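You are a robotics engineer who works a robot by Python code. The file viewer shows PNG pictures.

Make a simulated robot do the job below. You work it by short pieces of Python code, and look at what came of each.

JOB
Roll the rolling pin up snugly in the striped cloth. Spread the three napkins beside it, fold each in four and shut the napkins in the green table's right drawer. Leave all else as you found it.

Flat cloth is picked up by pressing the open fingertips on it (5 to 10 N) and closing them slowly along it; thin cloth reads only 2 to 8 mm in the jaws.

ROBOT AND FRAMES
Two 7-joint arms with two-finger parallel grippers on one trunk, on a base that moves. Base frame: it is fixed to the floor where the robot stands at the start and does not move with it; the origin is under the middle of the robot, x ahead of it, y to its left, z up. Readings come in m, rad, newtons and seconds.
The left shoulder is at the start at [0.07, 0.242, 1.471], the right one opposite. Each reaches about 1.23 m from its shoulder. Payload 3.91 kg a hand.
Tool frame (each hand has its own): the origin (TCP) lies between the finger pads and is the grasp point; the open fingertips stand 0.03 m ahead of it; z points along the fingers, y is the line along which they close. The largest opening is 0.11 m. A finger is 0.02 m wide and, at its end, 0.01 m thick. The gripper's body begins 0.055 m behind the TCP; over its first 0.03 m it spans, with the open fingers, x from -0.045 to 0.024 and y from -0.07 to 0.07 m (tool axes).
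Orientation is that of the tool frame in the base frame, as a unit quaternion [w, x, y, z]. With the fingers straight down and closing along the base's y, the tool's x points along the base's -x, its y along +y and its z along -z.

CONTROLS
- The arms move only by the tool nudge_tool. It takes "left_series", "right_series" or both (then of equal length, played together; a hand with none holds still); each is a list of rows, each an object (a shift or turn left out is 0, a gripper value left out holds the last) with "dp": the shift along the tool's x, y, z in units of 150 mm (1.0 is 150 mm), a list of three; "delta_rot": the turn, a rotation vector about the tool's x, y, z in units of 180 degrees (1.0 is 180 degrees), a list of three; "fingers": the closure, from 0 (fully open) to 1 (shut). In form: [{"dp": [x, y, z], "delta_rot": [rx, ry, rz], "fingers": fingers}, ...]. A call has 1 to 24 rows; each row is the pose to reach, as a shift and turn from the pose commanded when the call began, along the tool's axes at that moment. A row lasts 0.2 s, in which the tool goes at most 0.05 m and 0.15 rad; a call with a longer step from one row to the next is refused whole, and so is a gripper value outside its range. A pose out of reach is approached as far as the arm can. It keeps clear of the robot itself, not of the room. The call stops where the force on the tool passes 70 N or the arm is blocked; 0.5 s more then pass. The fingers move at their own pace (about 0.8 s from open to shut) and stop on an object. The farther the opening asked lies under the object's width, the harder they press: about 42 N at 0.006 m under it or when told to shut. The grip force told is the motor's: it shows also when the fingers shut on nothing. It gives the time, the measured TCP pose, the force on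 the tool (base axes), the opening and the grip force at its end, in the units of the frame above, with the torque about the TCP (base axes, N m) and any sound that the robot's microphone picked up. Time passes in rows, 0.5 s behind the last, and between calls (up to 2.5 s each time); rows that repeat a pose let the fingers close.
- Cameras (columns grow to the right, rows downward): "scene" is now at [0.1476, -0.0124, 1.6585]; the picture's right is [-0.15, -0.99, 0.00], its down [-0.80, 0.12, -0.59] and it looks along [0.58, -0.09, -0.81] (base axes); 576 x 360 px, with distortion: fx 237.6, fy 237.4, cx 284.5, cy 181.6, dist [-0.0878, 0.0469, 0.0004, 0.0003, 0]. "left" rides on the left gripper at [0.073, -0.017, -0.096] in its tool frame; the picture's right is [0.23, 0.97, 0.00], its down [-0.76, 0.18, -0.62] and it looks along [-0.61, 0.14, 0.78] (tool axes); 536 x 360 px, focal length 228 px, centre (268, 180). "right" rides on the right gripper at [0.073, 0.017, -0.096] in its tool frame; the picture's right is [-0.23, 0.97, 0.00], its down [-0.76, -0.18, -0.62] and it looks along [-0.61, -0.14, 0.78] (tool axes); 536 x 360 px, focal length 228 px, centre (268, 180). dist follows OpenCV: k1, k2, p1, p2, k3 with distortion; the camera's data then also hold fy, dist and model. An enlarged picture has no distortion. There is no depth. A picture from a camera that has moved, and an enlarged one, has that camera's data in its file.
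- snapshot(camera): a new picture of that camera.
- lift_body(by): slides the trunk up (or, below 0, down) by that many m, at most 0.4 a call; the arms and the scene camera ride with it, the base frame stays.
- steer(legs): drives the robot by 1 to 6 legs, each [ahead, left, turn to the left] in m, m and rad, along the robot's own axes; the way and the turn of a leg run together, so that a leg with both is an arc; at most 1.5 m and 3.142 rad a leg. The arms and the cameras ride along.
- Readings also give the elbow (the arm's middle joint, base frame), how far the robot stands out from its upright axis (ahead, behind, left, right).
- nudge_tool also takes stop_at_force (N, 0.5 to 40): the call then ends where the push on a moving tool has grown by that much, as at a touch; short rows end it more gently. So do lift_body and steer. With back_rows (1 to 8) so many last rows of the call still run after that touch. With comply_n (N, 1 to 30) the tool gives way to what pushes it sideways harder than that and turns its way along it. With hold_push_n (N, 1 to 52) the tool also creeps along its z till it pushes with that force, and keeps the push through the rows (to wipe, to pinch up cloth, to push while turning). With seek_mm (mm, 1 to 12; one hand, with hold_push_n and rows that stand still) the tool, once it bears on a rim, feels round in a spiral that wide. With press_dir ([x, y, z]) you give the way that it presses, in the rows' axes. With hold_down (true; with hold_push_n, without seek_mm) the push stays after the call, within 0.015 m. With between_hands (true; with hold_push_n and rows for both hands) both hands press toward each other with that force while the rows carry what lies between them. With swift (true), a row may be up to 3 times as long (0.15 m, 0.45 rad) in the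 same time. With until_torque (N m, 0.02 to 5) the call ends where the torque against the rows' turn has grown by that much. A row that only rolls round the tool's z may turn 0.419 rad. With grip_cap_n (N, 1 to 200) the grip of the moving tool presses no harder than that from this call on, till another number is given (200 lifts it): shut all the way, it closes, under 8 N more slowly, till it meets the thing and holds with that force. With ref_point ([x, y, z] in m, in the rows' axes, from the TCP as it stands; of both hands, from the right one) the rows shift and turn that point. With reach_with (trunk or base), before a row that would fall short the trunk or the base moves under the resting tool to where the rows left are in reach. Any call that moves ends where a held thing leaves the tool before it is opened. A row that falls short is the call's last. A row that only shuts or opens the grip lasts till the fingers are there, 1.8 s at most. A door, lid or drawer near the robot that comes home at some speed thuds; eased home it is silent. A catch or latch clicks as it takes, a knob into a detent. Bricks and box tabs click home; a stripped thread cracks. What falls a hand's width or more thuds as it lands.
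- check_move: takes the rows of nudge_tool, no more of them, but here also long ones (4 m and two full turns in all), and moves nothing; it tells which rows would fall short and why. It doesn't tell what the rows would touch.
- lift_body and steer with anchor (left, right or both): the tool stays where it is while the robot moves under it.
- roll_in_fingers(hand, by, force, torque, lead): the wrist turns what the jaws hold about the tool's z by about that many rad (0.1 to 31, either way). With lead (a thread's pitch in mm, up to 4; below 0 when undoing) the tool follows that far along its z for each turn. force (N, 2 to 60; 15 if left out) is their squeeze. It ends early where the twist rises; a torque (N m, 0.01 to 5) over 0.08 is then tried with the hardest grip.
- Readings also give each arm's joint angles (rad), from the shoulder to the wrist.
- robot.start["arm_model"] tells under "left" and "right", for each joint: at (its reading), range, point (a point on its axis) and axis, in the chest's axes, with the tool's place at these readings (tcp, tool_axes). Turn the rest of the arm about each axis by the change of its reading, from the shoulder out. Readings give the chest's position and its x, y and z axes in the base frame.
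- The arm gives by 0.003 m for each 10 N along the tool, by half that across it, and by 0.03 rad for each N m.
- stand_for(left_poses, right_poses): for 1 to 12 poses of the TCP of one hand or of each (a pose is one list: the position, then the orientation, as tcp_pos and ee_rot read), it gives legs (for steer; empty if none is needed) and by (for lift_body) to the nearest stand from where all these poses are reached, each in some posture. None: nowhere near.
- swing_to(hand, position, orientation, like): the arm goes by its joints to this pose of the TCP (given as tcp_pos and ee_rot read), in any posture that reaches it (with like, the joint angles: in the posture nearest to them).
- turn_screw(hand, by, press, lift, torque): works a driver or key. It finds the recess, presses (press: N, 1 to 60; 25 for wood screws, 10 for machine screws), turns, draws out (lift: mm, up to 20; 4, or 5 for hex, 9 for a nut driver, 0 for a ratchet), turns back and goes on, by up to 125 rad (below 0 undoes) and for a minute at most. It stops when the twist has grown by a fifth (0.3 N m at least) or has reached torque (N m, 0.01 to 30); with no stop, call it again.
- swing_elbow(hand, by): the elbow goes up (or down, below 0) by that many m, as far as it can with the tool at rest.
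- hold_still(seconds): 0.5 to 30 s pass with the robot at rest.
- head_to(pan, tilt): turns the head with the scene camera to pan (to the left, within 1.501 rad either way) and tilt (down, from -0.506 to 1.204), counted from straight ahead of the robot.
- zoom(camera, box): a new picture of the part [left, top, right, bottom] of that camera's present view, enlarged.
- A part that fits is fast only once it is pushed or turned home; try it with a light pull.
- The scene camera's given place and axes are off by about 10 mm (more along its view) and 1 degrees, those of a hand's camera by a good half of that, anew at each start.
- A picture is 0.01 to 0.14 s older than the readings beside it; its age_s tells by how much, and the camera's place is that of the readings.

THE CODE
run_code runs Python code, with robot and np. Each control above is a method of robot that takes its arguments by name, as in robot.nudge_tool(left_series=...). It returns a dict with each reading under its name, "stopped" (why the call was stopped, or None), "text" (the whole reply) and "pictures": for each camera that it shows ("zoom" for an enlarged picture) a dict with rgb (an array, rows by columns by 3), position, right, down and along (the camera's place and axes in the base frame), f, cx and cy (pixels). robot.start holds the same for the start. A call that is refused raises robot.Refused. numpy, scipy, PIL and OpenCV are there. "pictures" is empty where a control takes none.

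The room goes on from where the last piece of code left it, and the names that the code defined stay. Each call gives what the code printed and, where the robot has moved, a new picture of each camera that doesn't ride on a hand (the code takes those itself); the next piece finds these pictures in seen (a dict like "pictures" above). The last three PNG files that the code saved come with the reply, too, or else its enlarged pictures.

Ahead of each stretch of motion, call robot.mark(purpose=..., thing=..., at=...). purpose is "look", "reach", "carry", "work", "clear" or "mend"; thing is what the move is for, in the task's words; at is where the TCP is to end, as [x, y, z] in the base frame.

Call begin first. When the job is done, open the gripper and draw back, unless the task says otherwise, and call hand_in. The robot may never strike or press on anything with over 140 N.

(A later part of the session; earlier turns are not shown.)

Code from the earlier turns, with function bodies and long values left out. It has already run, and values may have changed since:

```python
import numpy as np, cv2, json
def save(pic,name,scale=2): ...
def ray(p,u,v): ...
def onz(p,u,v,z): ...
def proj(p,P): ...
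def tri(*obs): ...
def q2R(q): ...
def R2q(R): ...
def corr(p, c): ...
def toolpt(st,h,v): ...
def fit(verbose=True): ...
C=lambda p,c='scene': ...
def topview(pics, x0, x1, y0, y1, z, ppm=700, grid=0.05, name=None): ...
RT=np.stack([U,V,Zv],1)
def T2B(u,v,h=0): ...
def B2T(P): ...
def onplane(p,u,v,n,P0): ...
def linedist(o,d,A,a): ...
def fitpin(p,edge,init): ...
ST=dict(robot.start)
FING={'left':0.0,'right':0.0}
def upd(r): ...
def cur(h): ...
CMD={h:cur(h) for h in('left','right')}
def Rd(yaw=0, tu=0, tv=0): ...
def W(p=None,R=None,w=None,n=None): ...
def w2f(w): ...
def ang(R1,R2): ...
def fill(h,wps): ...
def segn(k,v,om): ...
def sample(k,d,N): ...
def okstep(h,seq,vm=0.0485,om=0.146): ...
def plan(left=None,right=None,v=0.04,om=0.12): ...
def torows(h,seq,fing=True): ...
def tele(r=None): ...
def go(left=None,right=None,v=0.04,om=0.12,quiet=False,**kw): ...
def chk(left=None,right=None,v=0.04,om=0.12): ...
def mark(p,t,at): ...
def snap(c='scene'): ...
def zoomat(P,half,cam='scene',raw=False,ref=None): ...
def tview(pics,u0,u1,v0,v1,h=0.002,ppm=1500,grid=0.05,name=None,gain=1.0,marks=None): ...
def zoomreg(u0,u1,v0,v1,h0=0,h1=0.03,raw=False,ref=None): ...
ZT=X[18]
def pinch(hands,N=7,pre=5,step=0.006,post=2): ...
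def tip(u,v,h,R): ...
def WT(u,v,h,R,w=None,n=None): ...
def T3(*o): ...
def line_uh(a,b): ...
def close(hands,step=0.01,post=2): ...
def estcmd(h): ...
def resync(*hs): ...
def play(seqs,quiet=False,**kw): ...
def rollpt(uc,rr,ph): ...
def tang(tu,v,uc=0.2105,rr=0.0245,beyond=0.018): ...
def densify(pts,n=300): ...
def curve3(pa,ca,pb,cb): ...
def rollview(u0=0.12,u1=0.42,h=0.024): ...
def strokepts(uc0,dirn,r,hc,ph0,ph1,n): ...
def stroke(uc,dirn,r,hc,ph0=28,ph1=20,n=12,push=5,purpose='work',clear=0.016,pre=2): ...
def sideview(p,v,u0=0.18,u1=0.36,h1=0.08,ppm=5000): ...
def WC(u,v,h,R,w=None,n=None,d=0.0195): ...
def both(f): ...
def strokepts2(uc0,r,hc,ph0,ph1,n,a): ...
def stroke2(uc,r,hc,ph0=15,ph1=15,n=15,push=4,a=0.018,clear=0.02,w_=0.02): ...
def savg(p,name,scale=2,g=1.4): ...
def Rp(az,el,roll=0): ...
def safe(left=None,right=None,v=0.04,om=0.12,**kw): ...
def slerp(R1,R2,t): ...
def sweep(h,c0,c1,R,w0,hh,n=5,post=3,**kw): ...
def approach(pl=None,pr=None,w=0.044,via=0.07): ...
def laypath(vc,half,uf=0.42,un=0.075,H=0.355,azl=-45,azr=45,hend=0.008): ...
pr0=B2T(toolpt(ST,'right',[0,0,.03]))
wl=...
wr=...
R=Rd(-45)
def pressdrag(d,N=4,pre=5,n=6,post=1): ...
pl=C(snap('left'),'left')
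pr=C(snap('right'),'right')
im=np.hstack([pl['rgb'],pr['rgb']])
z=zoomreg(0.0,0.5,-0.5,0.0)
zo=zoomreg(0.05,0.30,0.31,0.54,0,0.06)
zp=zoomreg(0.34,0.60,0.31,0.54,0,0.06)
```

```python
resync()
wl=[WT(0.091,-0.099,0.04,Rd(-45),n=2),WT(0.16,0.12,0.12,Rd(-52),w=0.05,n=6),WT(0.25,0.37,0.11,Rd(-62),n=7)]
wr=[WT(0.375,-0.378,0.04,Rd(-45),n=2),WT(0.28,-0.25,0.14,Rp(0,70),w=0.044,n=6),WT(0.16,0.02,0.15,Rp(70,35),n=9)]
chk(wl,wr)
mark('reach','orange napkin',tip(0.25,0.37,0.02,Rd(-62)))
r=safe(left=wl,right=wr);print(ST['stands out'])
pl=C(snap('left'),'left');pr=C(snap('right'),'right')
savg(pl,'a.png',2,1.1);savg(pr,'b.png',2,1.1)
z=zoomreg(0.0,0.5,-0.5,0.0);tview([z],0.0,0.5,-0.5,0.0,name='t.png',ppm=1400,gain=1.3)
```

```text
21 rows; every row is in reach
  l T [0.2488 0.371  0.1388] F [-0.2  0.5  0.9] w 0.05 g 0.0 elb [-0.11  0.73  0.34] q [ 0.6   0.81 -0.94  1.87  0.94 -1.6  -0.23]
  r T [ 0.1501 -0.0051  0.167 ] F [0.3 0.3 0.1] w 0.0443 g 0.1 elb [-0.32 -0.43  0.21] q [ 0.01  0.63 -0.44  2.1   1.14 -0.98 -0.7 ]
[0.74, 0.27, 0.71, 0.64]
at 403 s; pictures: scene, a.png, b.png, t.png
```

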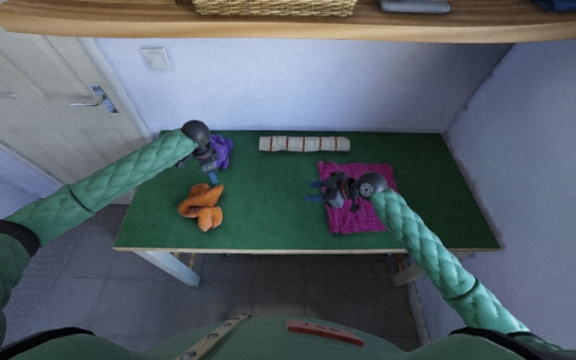

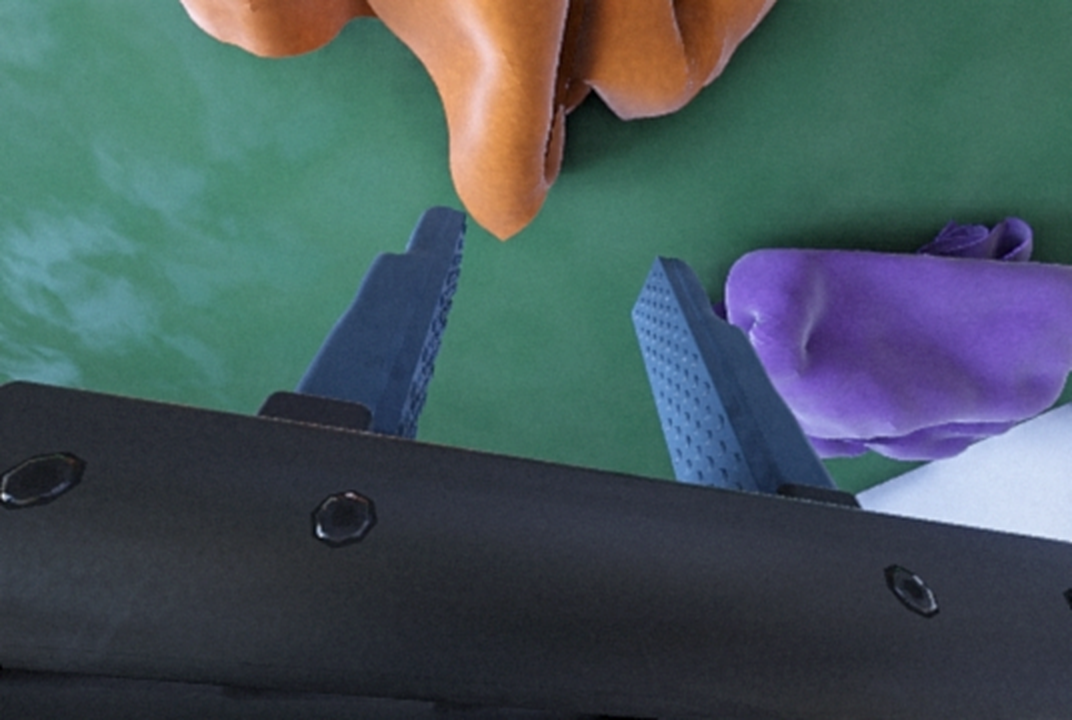

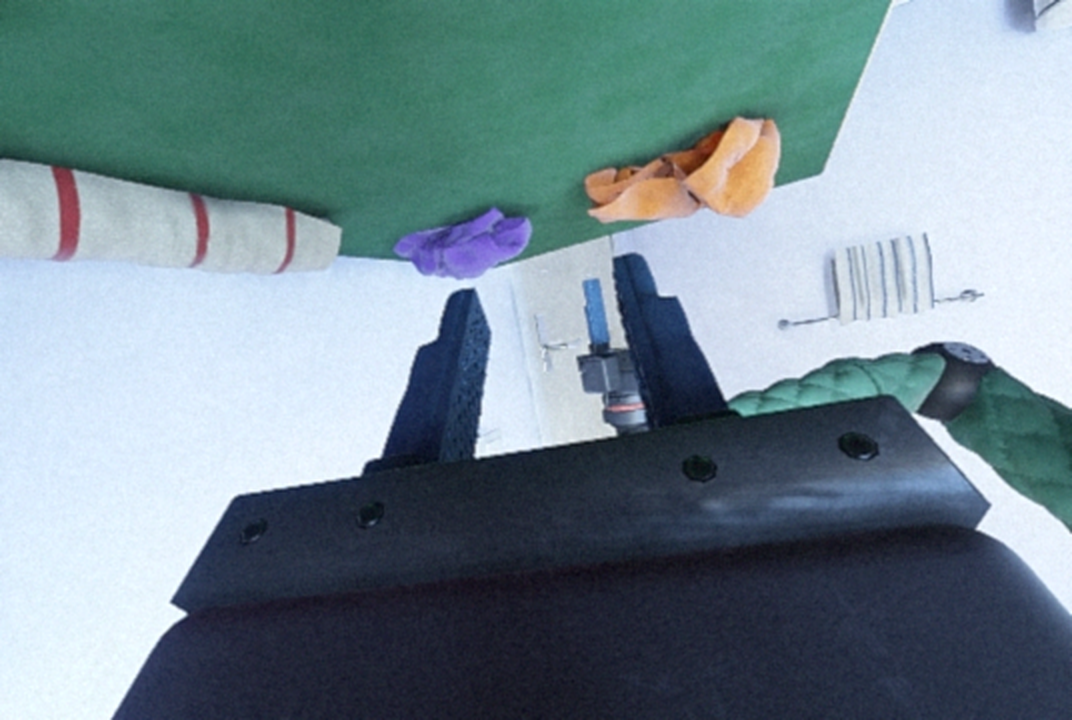

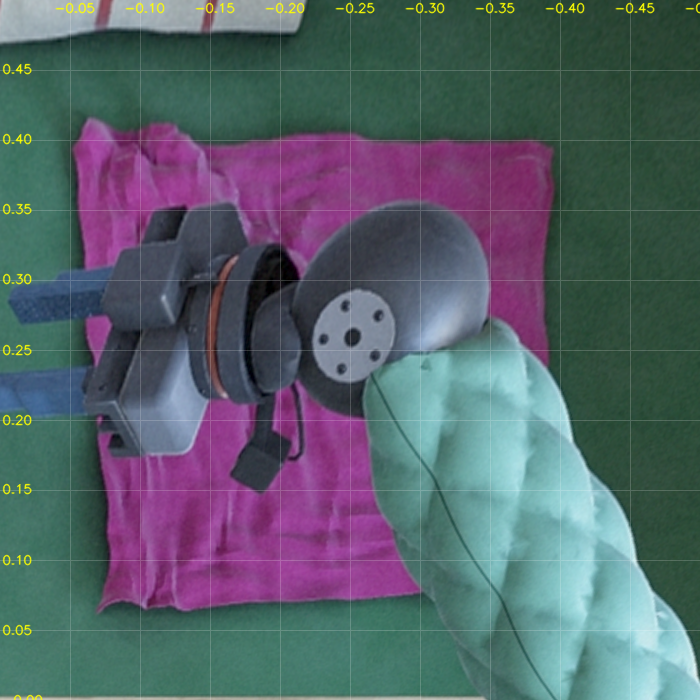

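```python
z1=C(robot.zoom(camera='right',box=[283,45,403,125])['pictures']['zoom'],'right');savg(z1,'a.png',2,1.0)
z2=C(robot.zoom(camera='left',box=[180,10,360,130])['pictures']['zoom'],'left');savg(z2,'b.png',2,1.0)
print(T3((pl,503/2,240/2),(zo,880/2,145/2)),T3((pl,503/2,240/2),(pr,587/2,211/2)))
```

```text
(array([0.2479, 0.3414, 0.0431]), [0.0, 0.0]) (array([0.2496, 0.3415, 0.0453]), [0.0023, 0.0023])
at 403 s; pictures: a.png, b.png
```

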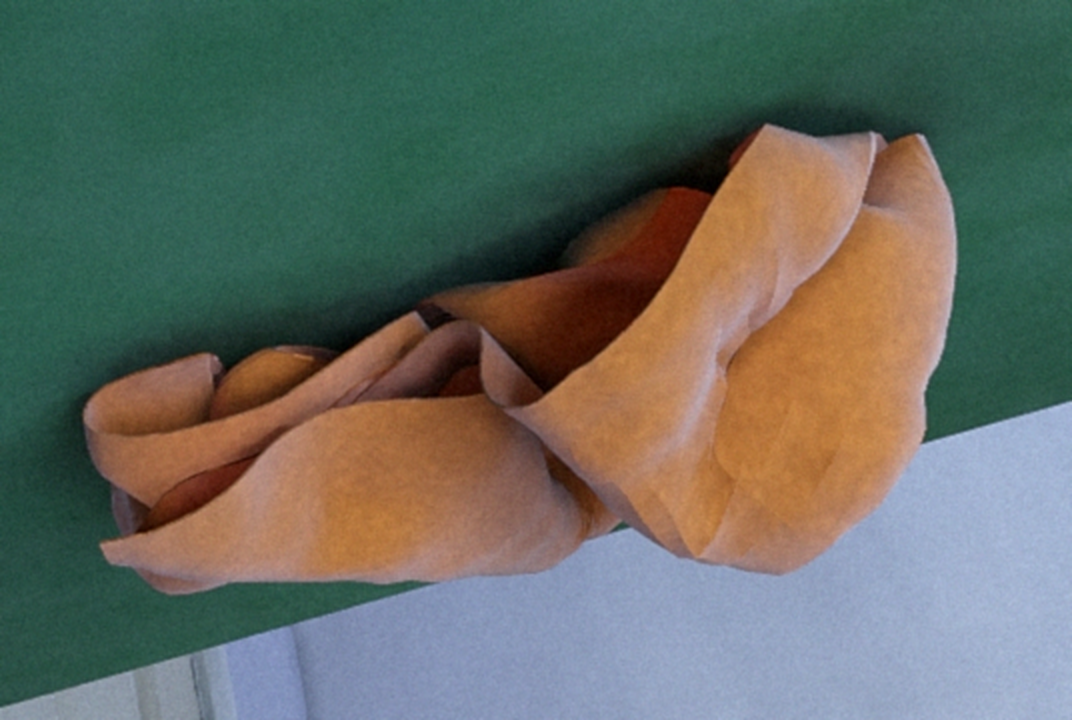

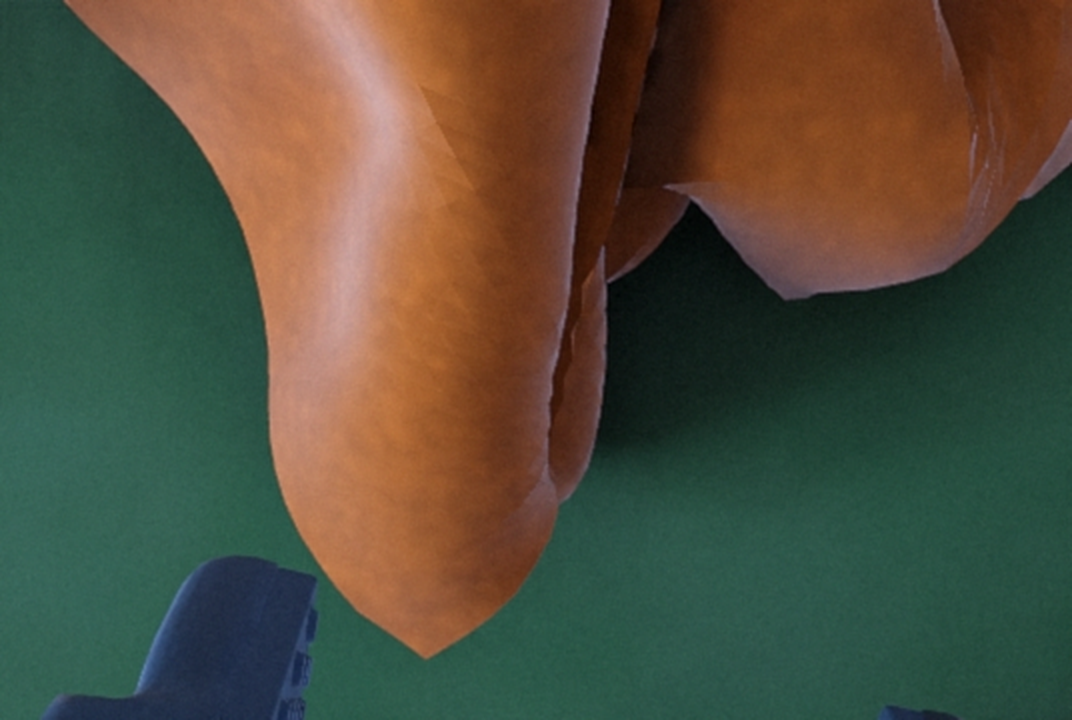

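```python
print('tip',T3((z2,427/2,658/2),(zo,880/2,145/2)),T3((z2,427/2,658/2),(z1,100/2,544/2)))
# near edge of the tongue: left-cam curve against scene curve
curve3(z2,[(355/2,608/2),(285/2,500/2),(268/2,370/2),(240/2,220/2),(150/2,85/2)],zo,[(880/2,145/2),(872/2,190/2),(850/2,235/2),(812/2,285/2),(785/2,335/2),(765/2,375/2)])
for q in [(427,658),(420,560),(415,450),(415,350),(515,570),(555,500),(600,420),(565,500)]:
    print(q,[np.round(B2T(onz(z2,q[0]/2,q[1]/2,ZT+h))[:2],3) for h in(0.046,0.025)])
tview([z2],0.17,0.33,0.31,0.45,h=0.044,name='t.png',ppm=5000,grid=0.01);
```

```text
tip (array([0.248 , 0.3414, 0.0429]), [0.0, 0.0]) (array([0.249 , 0.3421, 0.0459]), [0.0016, 0.0016])
[355. 608.] [array([0.236, 0.341, 0.044])]
[285. 500.] [array([0.221, 0.345, 0.039])]
[268. 370.] [array([0.21 , 0.354, 0.03 ])]
[240. 220.] [array([0.198, 0.364, 0.024])]
[150.  85.] [array([0.181, 0.369, 0.024])]
(427, 658) [array([0.247, 0.343]), array([0.252, 0.334])]
(420, 560) [array([0.238, 0.353]), array([0.242, 0.346])]
(415, 450) [array([0.229, 0.363]), array([0.232, 0.357])]
(415, 350) [array([0.222, 0.372]), array([0.224, 0.367])]
(515, 570) [array([0.248, 0.36 ]), array([0.253, 0.354])]
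(555, 500) [array([0.246, 0.37 ]), array([0.251, 0.365])]
(600, 420) [array([0.244, 0.381]), array([0.248, 0.377])]
(565, 500) [array([0.247, 0.371]), array([0.252, 0.366])]
at 403 s; pictures: t.png
```

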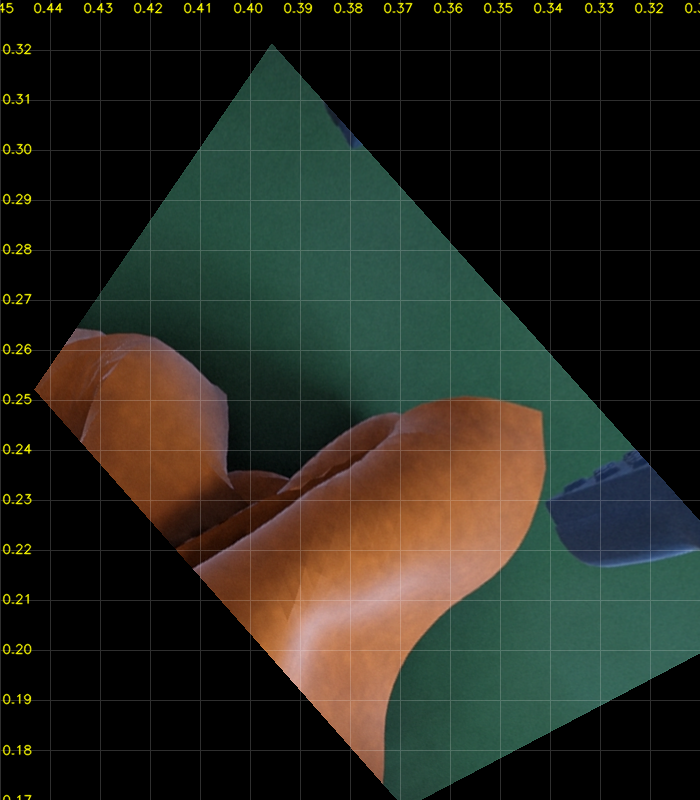

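```python
R=Rd(-49)
r=safe(left=[WT(0.238,0.356,0.06,R,w=0.05,n=3),WT(0.2365,0.3545,0.029,R,n=3)],quiet=True)
r=close(['left'],step=0.008)
pl=C(snap('left'),'left');savg(pl,'a.png',2,1.1)
```

```text
l T [0.2365 0.3541 0.0585] F [0.  0.7 1. ] w 0.0018 g 42.2 elb [-0.13  0.7   0.3 ] q [ 0.52  0.74 -0.95  1.79  0.84 -1.53 -0.03]
  r T [ 0.1501 -0.0052  0.1668] F [0.5 0.4 0. ] w 0.0443 g 0.0 elb [-0.32 -0.43  0.21] q [ 0.01  0.63 -0.44  2.1   1.14 -0.98 -0.69]
at 408 s; pictures: scene, a.png
```

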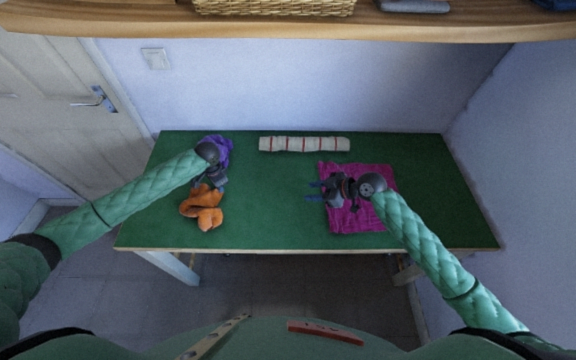

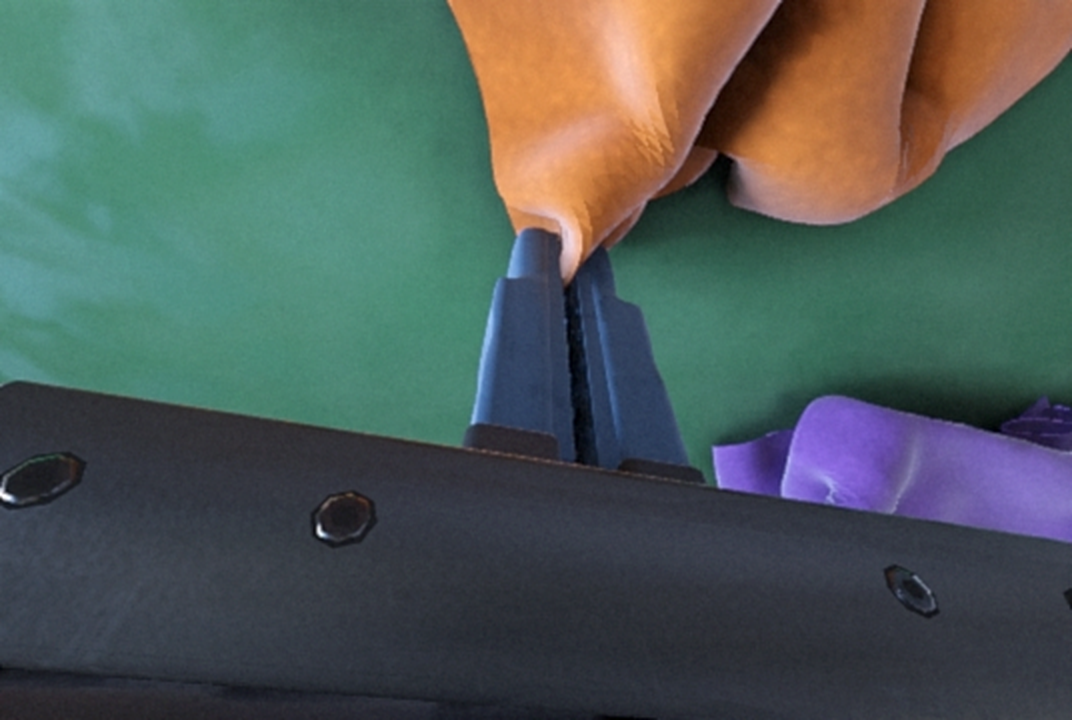

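```python
wl=[WT(0.23,0.36,0.12,Rp(-52,85),n=3),WT(0.21,0.33,0.32,Rp(-62,60),n=6),WT(0.195,0.27,0.485,Rp(-70,35),n=6)]
mark('carry','orange napkin',wl[-1]['p'])
r=safe(left=wl);print(ST['stands out'])
pl=C(snap('left'),'left');pr=C(snap('right'),'right')
savg(pl,'a.png',2,1.1);savg(pr,'b.png',2,1.1)
zs=zoomreg(0.12,0.28,0.18,0.36,0,0.5);savg(zs,'z.png',2,1.2)
```

```text
l T [0.1874 0.2927 0.5027] F [-0.8  0.7  0.8] w 0.0018 g 41.9 elb [-0.15  0.79  0.39] q [ 0.55  0.96 -0.44  2.31  1.52 -1.12 -0.24]
  r T [ 0.1503 -0.0046  0.1668] F [0.4 0.  0.1] w 0.0443 g 0.0 elb [-0.32 -0.43  0.21] q [ 0.02  0.63 -0.44  2.1   1.14 -0.98 -0.69]
[0.65, 0.27, 0.77, 0.64]
at 413 s; pictures: scene, a.png, b.png, z.png
```

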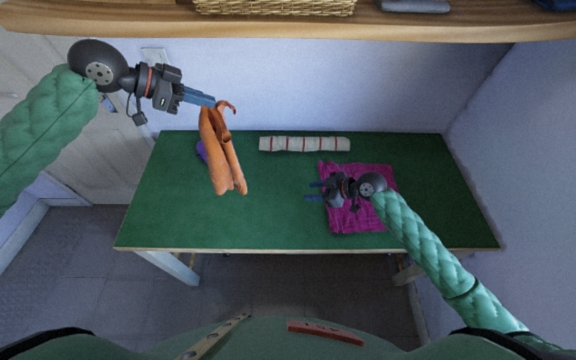

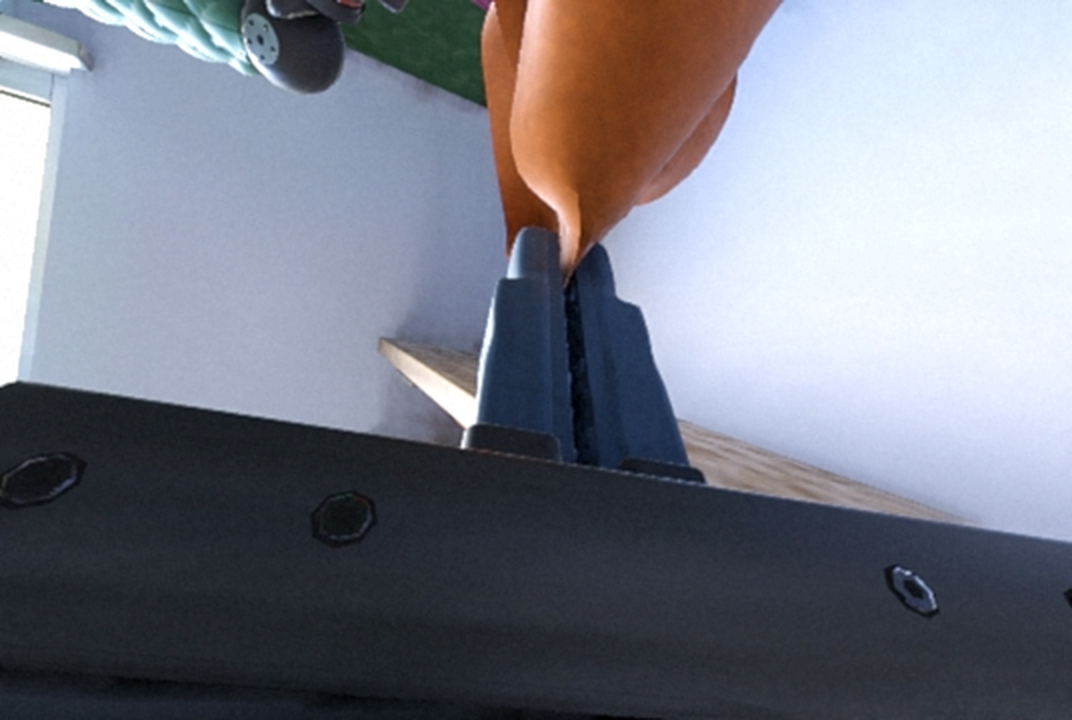

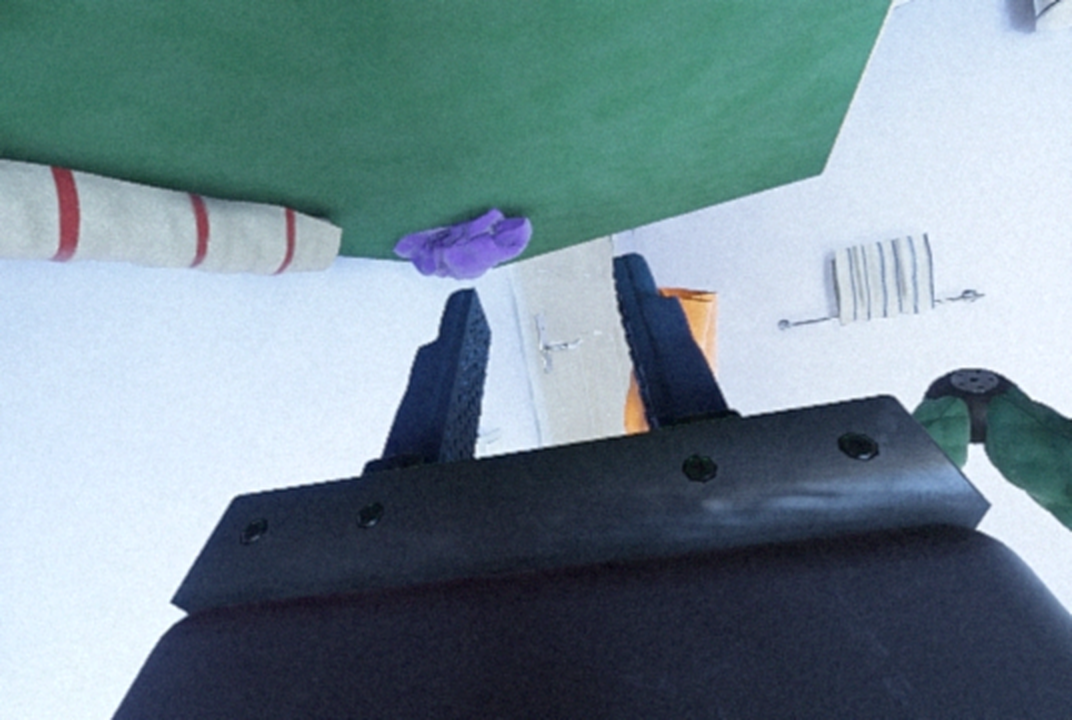

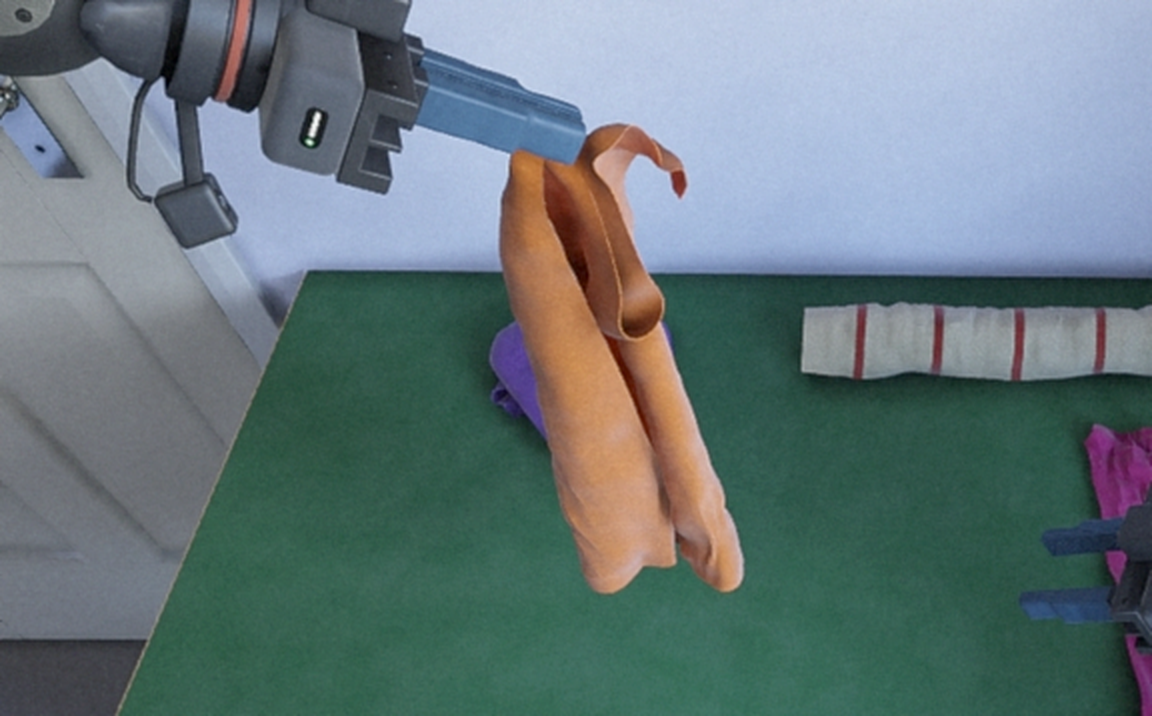

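```python
zs=C(robot.zoom(camera='scene',box=[185,88,255,148])['pictures']['zoom']);savg(zs,'z.png',2,1.2)
zs2=C(robot.zoom(camera='scene',box=[195,140,265,200])['pictures']['zoom']);savg(zs2,'z2.png',2,1.2)
z2=C(robot.zoom(camera='left',box=[210,0,410,160])['pictures']['zoom'],'left');savg(z2,'b.png',2,1.3)
```

```text
at 414 s; pictures: z.png, z2.png, b.png
```

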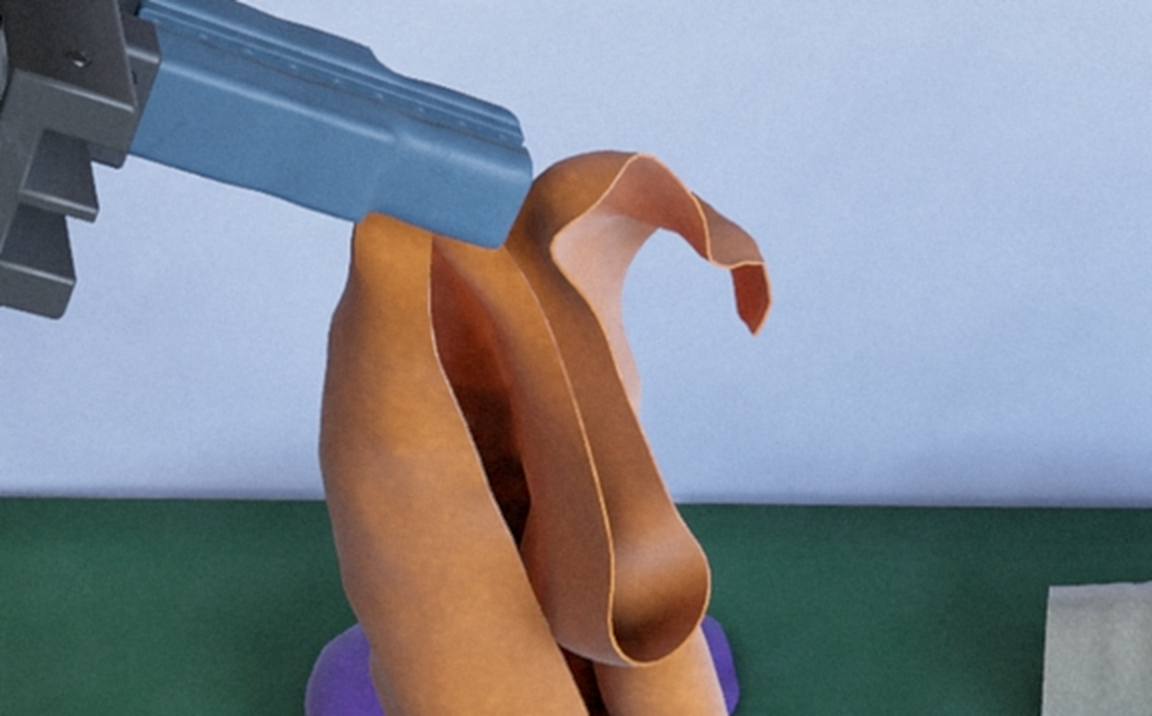

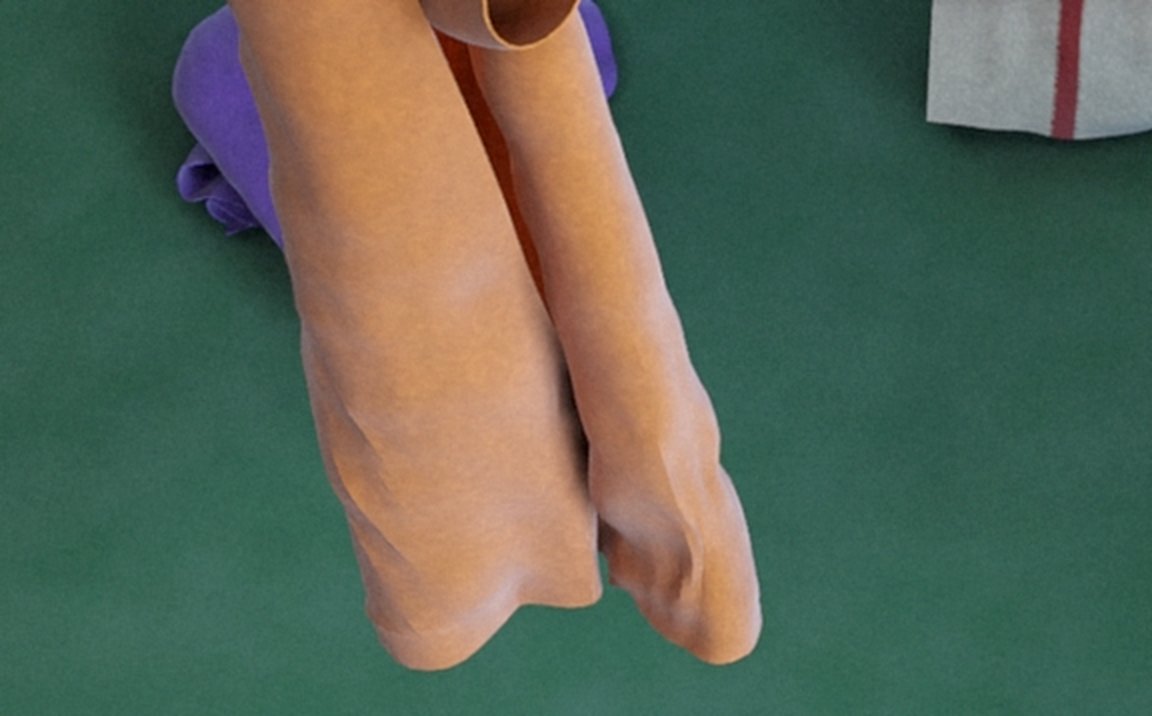

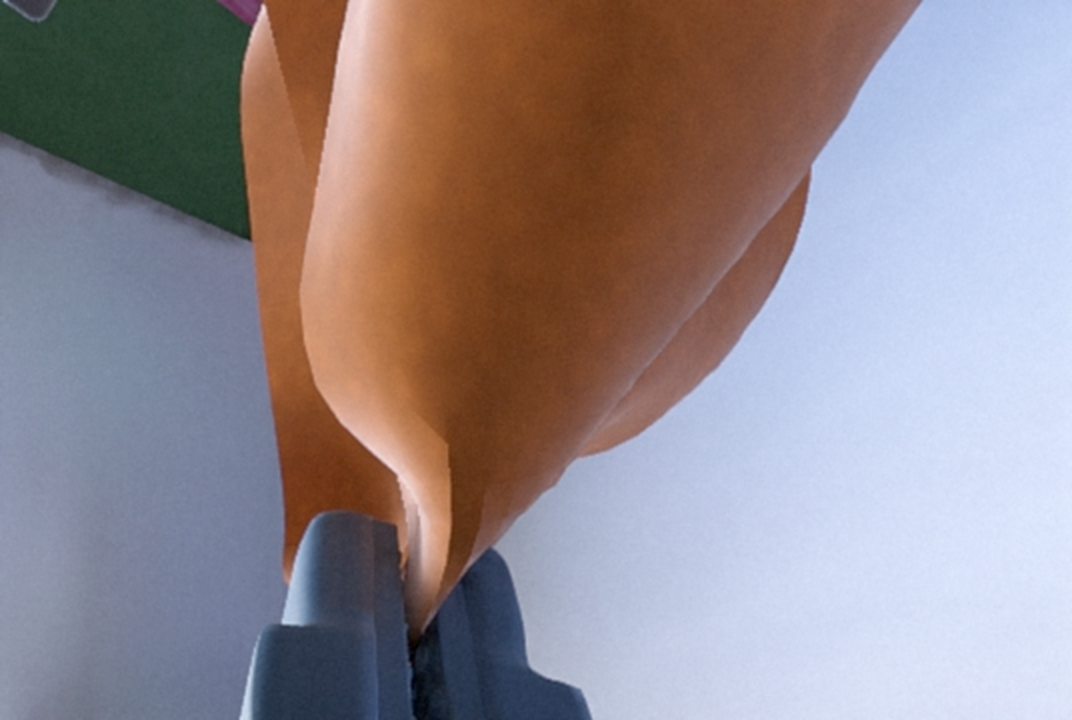

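```python
am=robot.start['arm_model']
for h in('left','right'):
    js=am[h]['joints'] if 'joints' in am[h] else am[h]
    print(h,[np.round(j['range'],2).tolist() for j in js] if isinstance(js,list) else js.keys())
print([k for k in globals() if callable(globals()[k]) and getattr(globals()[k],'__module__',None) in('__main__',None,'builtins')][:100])
```

```text
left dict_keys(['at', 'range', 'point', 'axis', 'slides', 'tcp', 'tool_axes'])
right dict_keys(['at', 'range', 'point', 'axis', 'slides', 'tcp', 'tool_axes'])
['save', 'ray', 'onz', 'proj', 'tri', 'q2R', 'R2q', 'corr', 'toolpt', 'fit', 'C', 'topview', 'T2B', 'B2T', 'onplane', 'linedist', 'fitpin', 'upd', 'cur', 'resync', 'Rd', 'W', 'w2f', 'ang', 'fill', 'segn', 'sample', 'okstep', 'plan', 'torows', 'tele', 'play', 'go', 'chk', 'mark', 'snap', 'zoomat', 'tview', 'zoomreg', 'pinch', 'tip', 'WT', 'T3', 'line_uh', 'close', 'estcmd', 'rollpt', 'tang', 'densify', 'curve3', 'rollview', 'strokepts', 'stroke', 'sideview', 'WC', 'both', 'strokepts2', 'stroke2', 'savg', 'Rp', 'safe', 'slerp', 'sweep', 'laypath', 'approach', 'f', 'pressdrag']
at 414 s; pictures: none, as the robot has not moved
```

```python
for h in('left','right'):
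    print(h,np.round(am[h]['range'],2).tolist())
print(ST['left_joint angles'])
def Rq(az,el,yaw):
    # fingers lean (az,el); hand turned so that upright it would be Rd(yaw)
    return Rp(az,el,roll=az-yaw)
print(ang(Rq(-90,90,135),Rd(135)))
for sgn,ys in((+1,[-20,30,80,110,135]),(-1,[-110,-150,-190,-210,-225])):
    wl=[WT(u,v,h,Rq(az,el,y)) for (u,v,h,az,el),y in zip([(0.2,0.27,0.45,-70,40),(0.25,0.27,0.4,-70,40),(0.4,0.27,0.35,-70,40),(0.28,0.27,0.17,-70,68),(0.075,0.27,0.01,-70,90)],ys)]
    chk(wl)
```

```text
left [[-1.15, 2.97], [-0.4, 2.57], [-2.57, 2.57], [0.03, 2.51], [-2.86, 2.86], [-2.01, 2.01], [-3.0, 3.0]]
right [[-1.15, 2.97], [-0.4, 2.57], [-2.57, 2.57], [0.03, 2.51], [-2.86, 2.86], [-2.01, 2.01], [-3.0, 3.0]]
[0.552, 0.955, -0.436, 2.311, 1.52, -1.115, -0.241]
2.095302663942158e-16
35 rows; every row is in reach
33 rows; every row is in reach
at 414 s; pictures: scene
```

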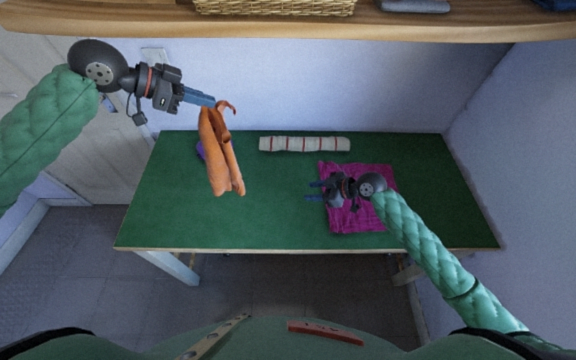

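```python
wr=[WT(0.165,0.07,0.36,Rp(75,26),w=0.055,n=6),WT(0.18,0.15,0.475,Rp(80,18),n=5)]
mark('reach','orange napkin',tip(0.19,0.235,0.47,Rp(80,18)))
r=safe(right=wr);print(ST['stands out'])
pr=C(snap('right'),'right');savg(pr,'b.png',2,1.1)
zs=C(robot.zoom(camera='scene',box=[195,88,275,148])['pictures']['zoom']);savg(zs,'z.png',2,1.2)
```

```text
l T [0.1869 0.2929 0.5025] F [-0.6  0.5  1.1] w 0.0018 g 42.0 elb [-0.15  0.79  0.39] q [ 0.55  0.96 -0.44  2.32  1.52 -1.12 -0.24]
  r T [0.1734 0.1233 0.4846] F [0.3 0.3 0.2] w 0.0551 g 0.0 elb [-0.11 -0.34  0.21] q [ 0.44  0.43 -0.45  2.28  1.31 -1.17 -0.36]
[0.65, 0.27, 0.78, 0.54]
at 417 s; pictures: scene, b.png, z.png
```

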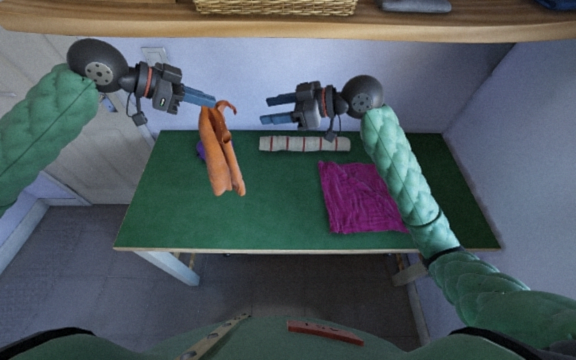

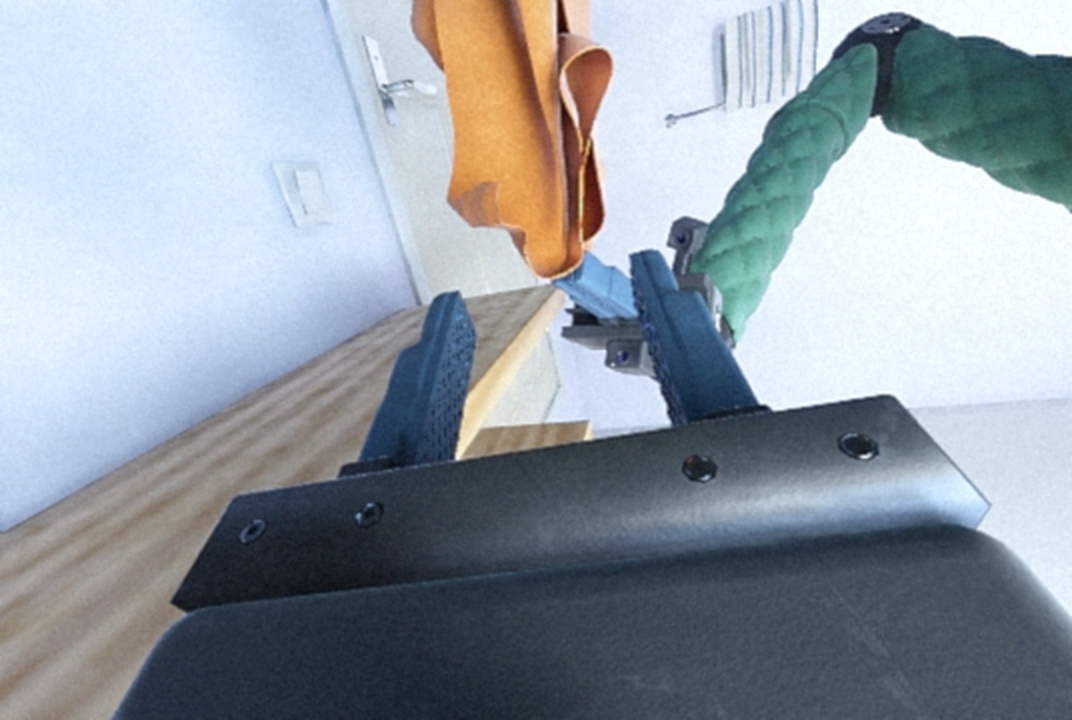

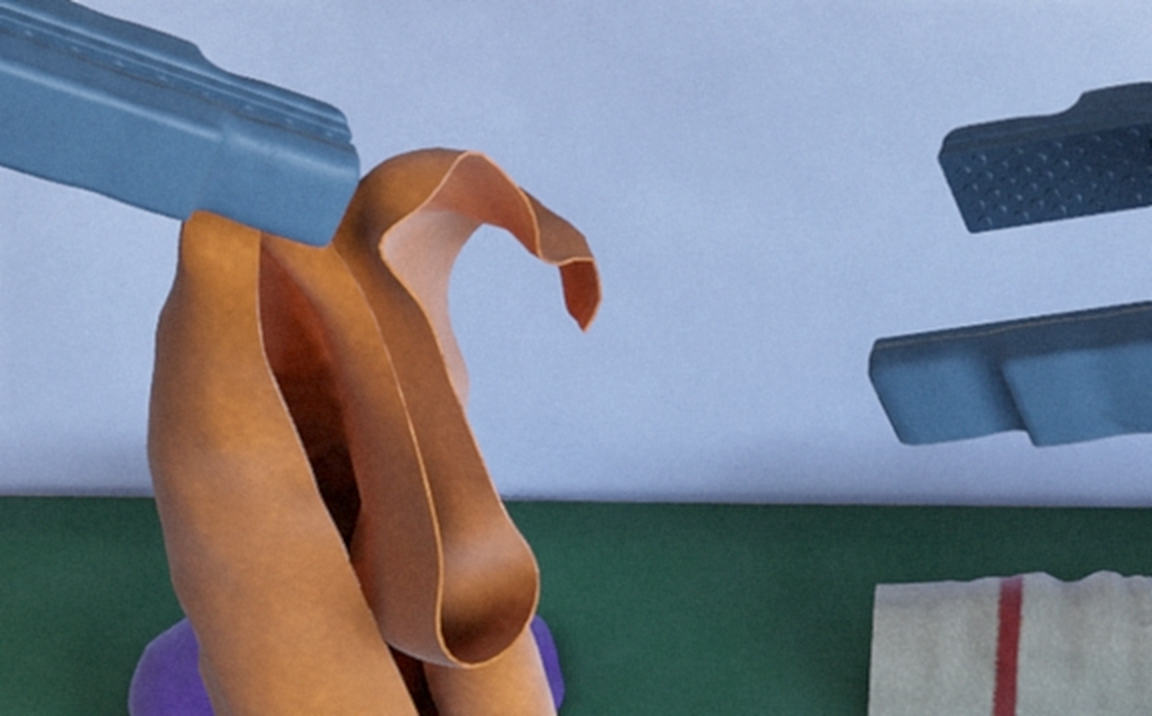

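```python
z1=C(robot.zoom(camera='right',box=[205,70,315,150])['pictures']['zoom'],'right');savg(z1,'a.png',2,1.0)
print(T3((pr,497/2,183/2),(zs,585/2,330/2)))
```

```text
(array([0.212 , 0.2293, 0.4339]), [0.0008, 0.0008])
at 417 s; pictures: a.png
```

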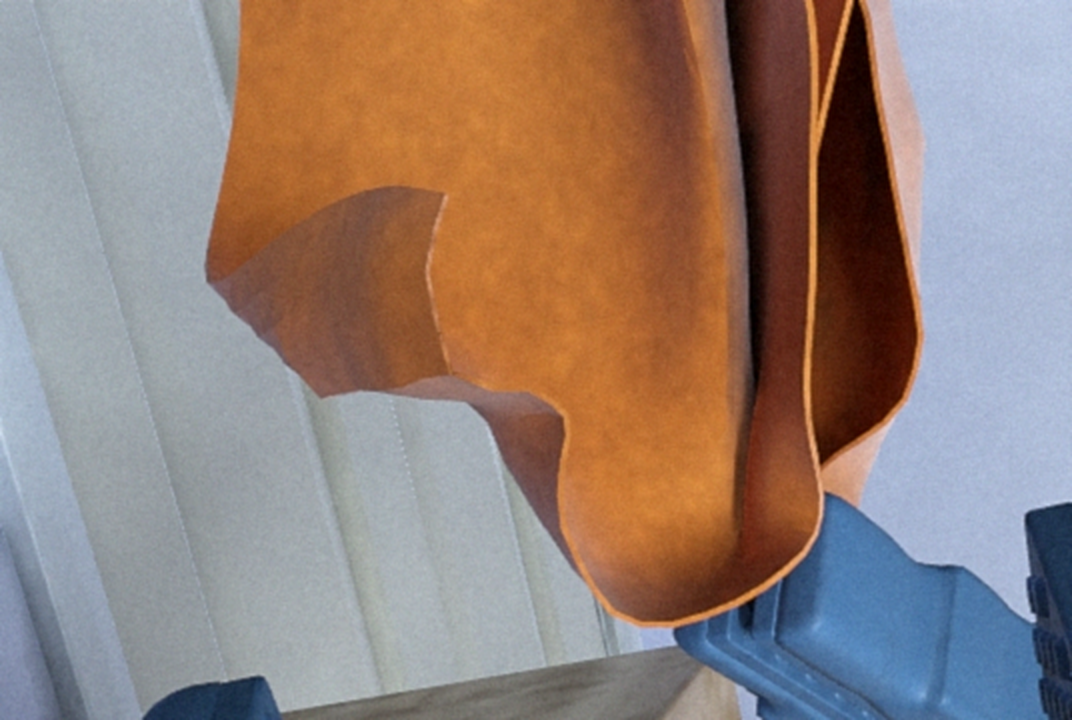

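```python
print('tip',T3((z1,445/2,193/2),(zs,585/2,330/2)))
h2=lambda L:[(a/2,b/2) for a,b in L]
print('edge toward A');curve3(z1,h2([(430,270),(450,373),(520,392),(565,415),(560,500),(600,600),(660,625),(750,595),(820,510),(805,380)]),zs,h2([(585,330),(600,297),(595,259),(557,263),(540,255),(535,220),(520,190),(495,165),(470,152),(450,175),(420,208),(385,235),(380,250),(395,275),(425,315),(465,410)]))
print('other edge');curve3(z1,h2([(390,186),(330,203),(270,245),(210,280)]),zs,h2([(585,330),(567,310),(560,270),(530,250),(510,230),(485,225),(460,250),(448,300),(455,350),(468,390)]))
print(B2T(toolpt(ST,'left',[0,0,.03])),B2T(toolpt(ST,'right',[0,0,.03])))
# check the scene camera against the fingertips
for hh in('left','right'):
    w=ST[hh+'_gripper_width']/2
    print(hh,np.round(proj(zs,[toolpt(ST,hh,[a,b,.03]) for a in(-.01,.01) for b in(-w,w)])*2))
```

```text
tip (array([0.2108, 0.2292, 0.4345]), [0.0005, 0.0005])
edge toward A
[430. 270.] [array([0.213, 0.225, 0.442]), array([0.231, 0.275, 0.442])]
[450. 373.] [array([0.218, 0.237, 0.453]), array([0.227, 0.263, 0.455])]
[520. 392.] [array([0.206, 0.223, 0.456]), array([0.207, 0.225, 0.456]), array([0.21 , 0.236, 0.457]), array([0.219, 0.263, 0.459])]
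[565. 415.] [array([0.201, 0.222, 0.459]), array([0.203, 0.225, 0.459]), array([0.205, 0.234, 0.46 ]), array([0.213, 0.262, 0.462])]
[560. 500.] [array([0.208, 0.235, 0.469]), array([0.214, 0.252, 0.471])]
[600. 600.] [array([0.208, 0.243, 0.482])]
[660. 625.] [array([0.201, 0.241, 0.486])]
[750. 595.] [array([0.187, 0.229, 0.483]), array([0.192, 0.248, 0.486])]
[820. 510.] [array([0.176, 0.216, 0.473]), array([0.184, 0.26 , 0.48 ])]
[805. 380.] [array([0.182, 0.255, 0.464])]
other edge
[390. 186.] [array([0.219, 0.234, 0.433]), array([0.229, 0.262, 0.431])]
[330. 203.] [array([0.227, 0.236, 0.433]), array([0.237, 0.262, 0.432])]
[270. 245.] [array([0.24 , 0.247, 0.435]), array([0.243, 0.253, 0.435]), array([0.244, 0.257, 0.435])]
[210. 280.] []
[0.1953 0.2698 0.4853] [0.1783 0.1513 0.4753]
left [[355. 139.]
 [353. 134.]
 [318. 219.]
 [316. 214.]]
right [[932. 153.]
 [871. 330.]
 [966. 232.]
 [908. 409.]]
at 417 s; pictures: none, as the robot has not moved
```

```python
R=Rp(30,5)
wr=[WT(0.172,0.19,0.455,Rp(45,9),w=0.03,n=5),WT(0.195,0.217,0.445,R,w=0.026,n=3),WT(0.231,0.238,0.4435,R,n=4)]
r=safe(right=wr)
pr=C(snap('right'),'right');savg(pr,'b.png',2,1.1)
zs=C(robot.zoom(camera='scene',box=[195,88,275,148])['pictures']['zoom']);savg(zs,'z.png',2,1.2)
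```

```text
l T [0.1871 0.2933 0.5023] F [-0.4  0.5  1.1] w 0.0018 g 42.0 elb [-0.15  0.79  0.39] q [ 0.56  0.95 -0.44  2.31  1.51 -1.12 -0.23]
  r T [0.2054 0.2231 0.4456] F [0.2 0.4 0.1] w 0.0266 g 0.1 elb [-0.28 -0.06  0.12] q [ 0.09 -0.09 -0.56  2.29 -0.05 -0.92 -0.  ]
at 420 s; pictures: scene, b.png, z.png
```

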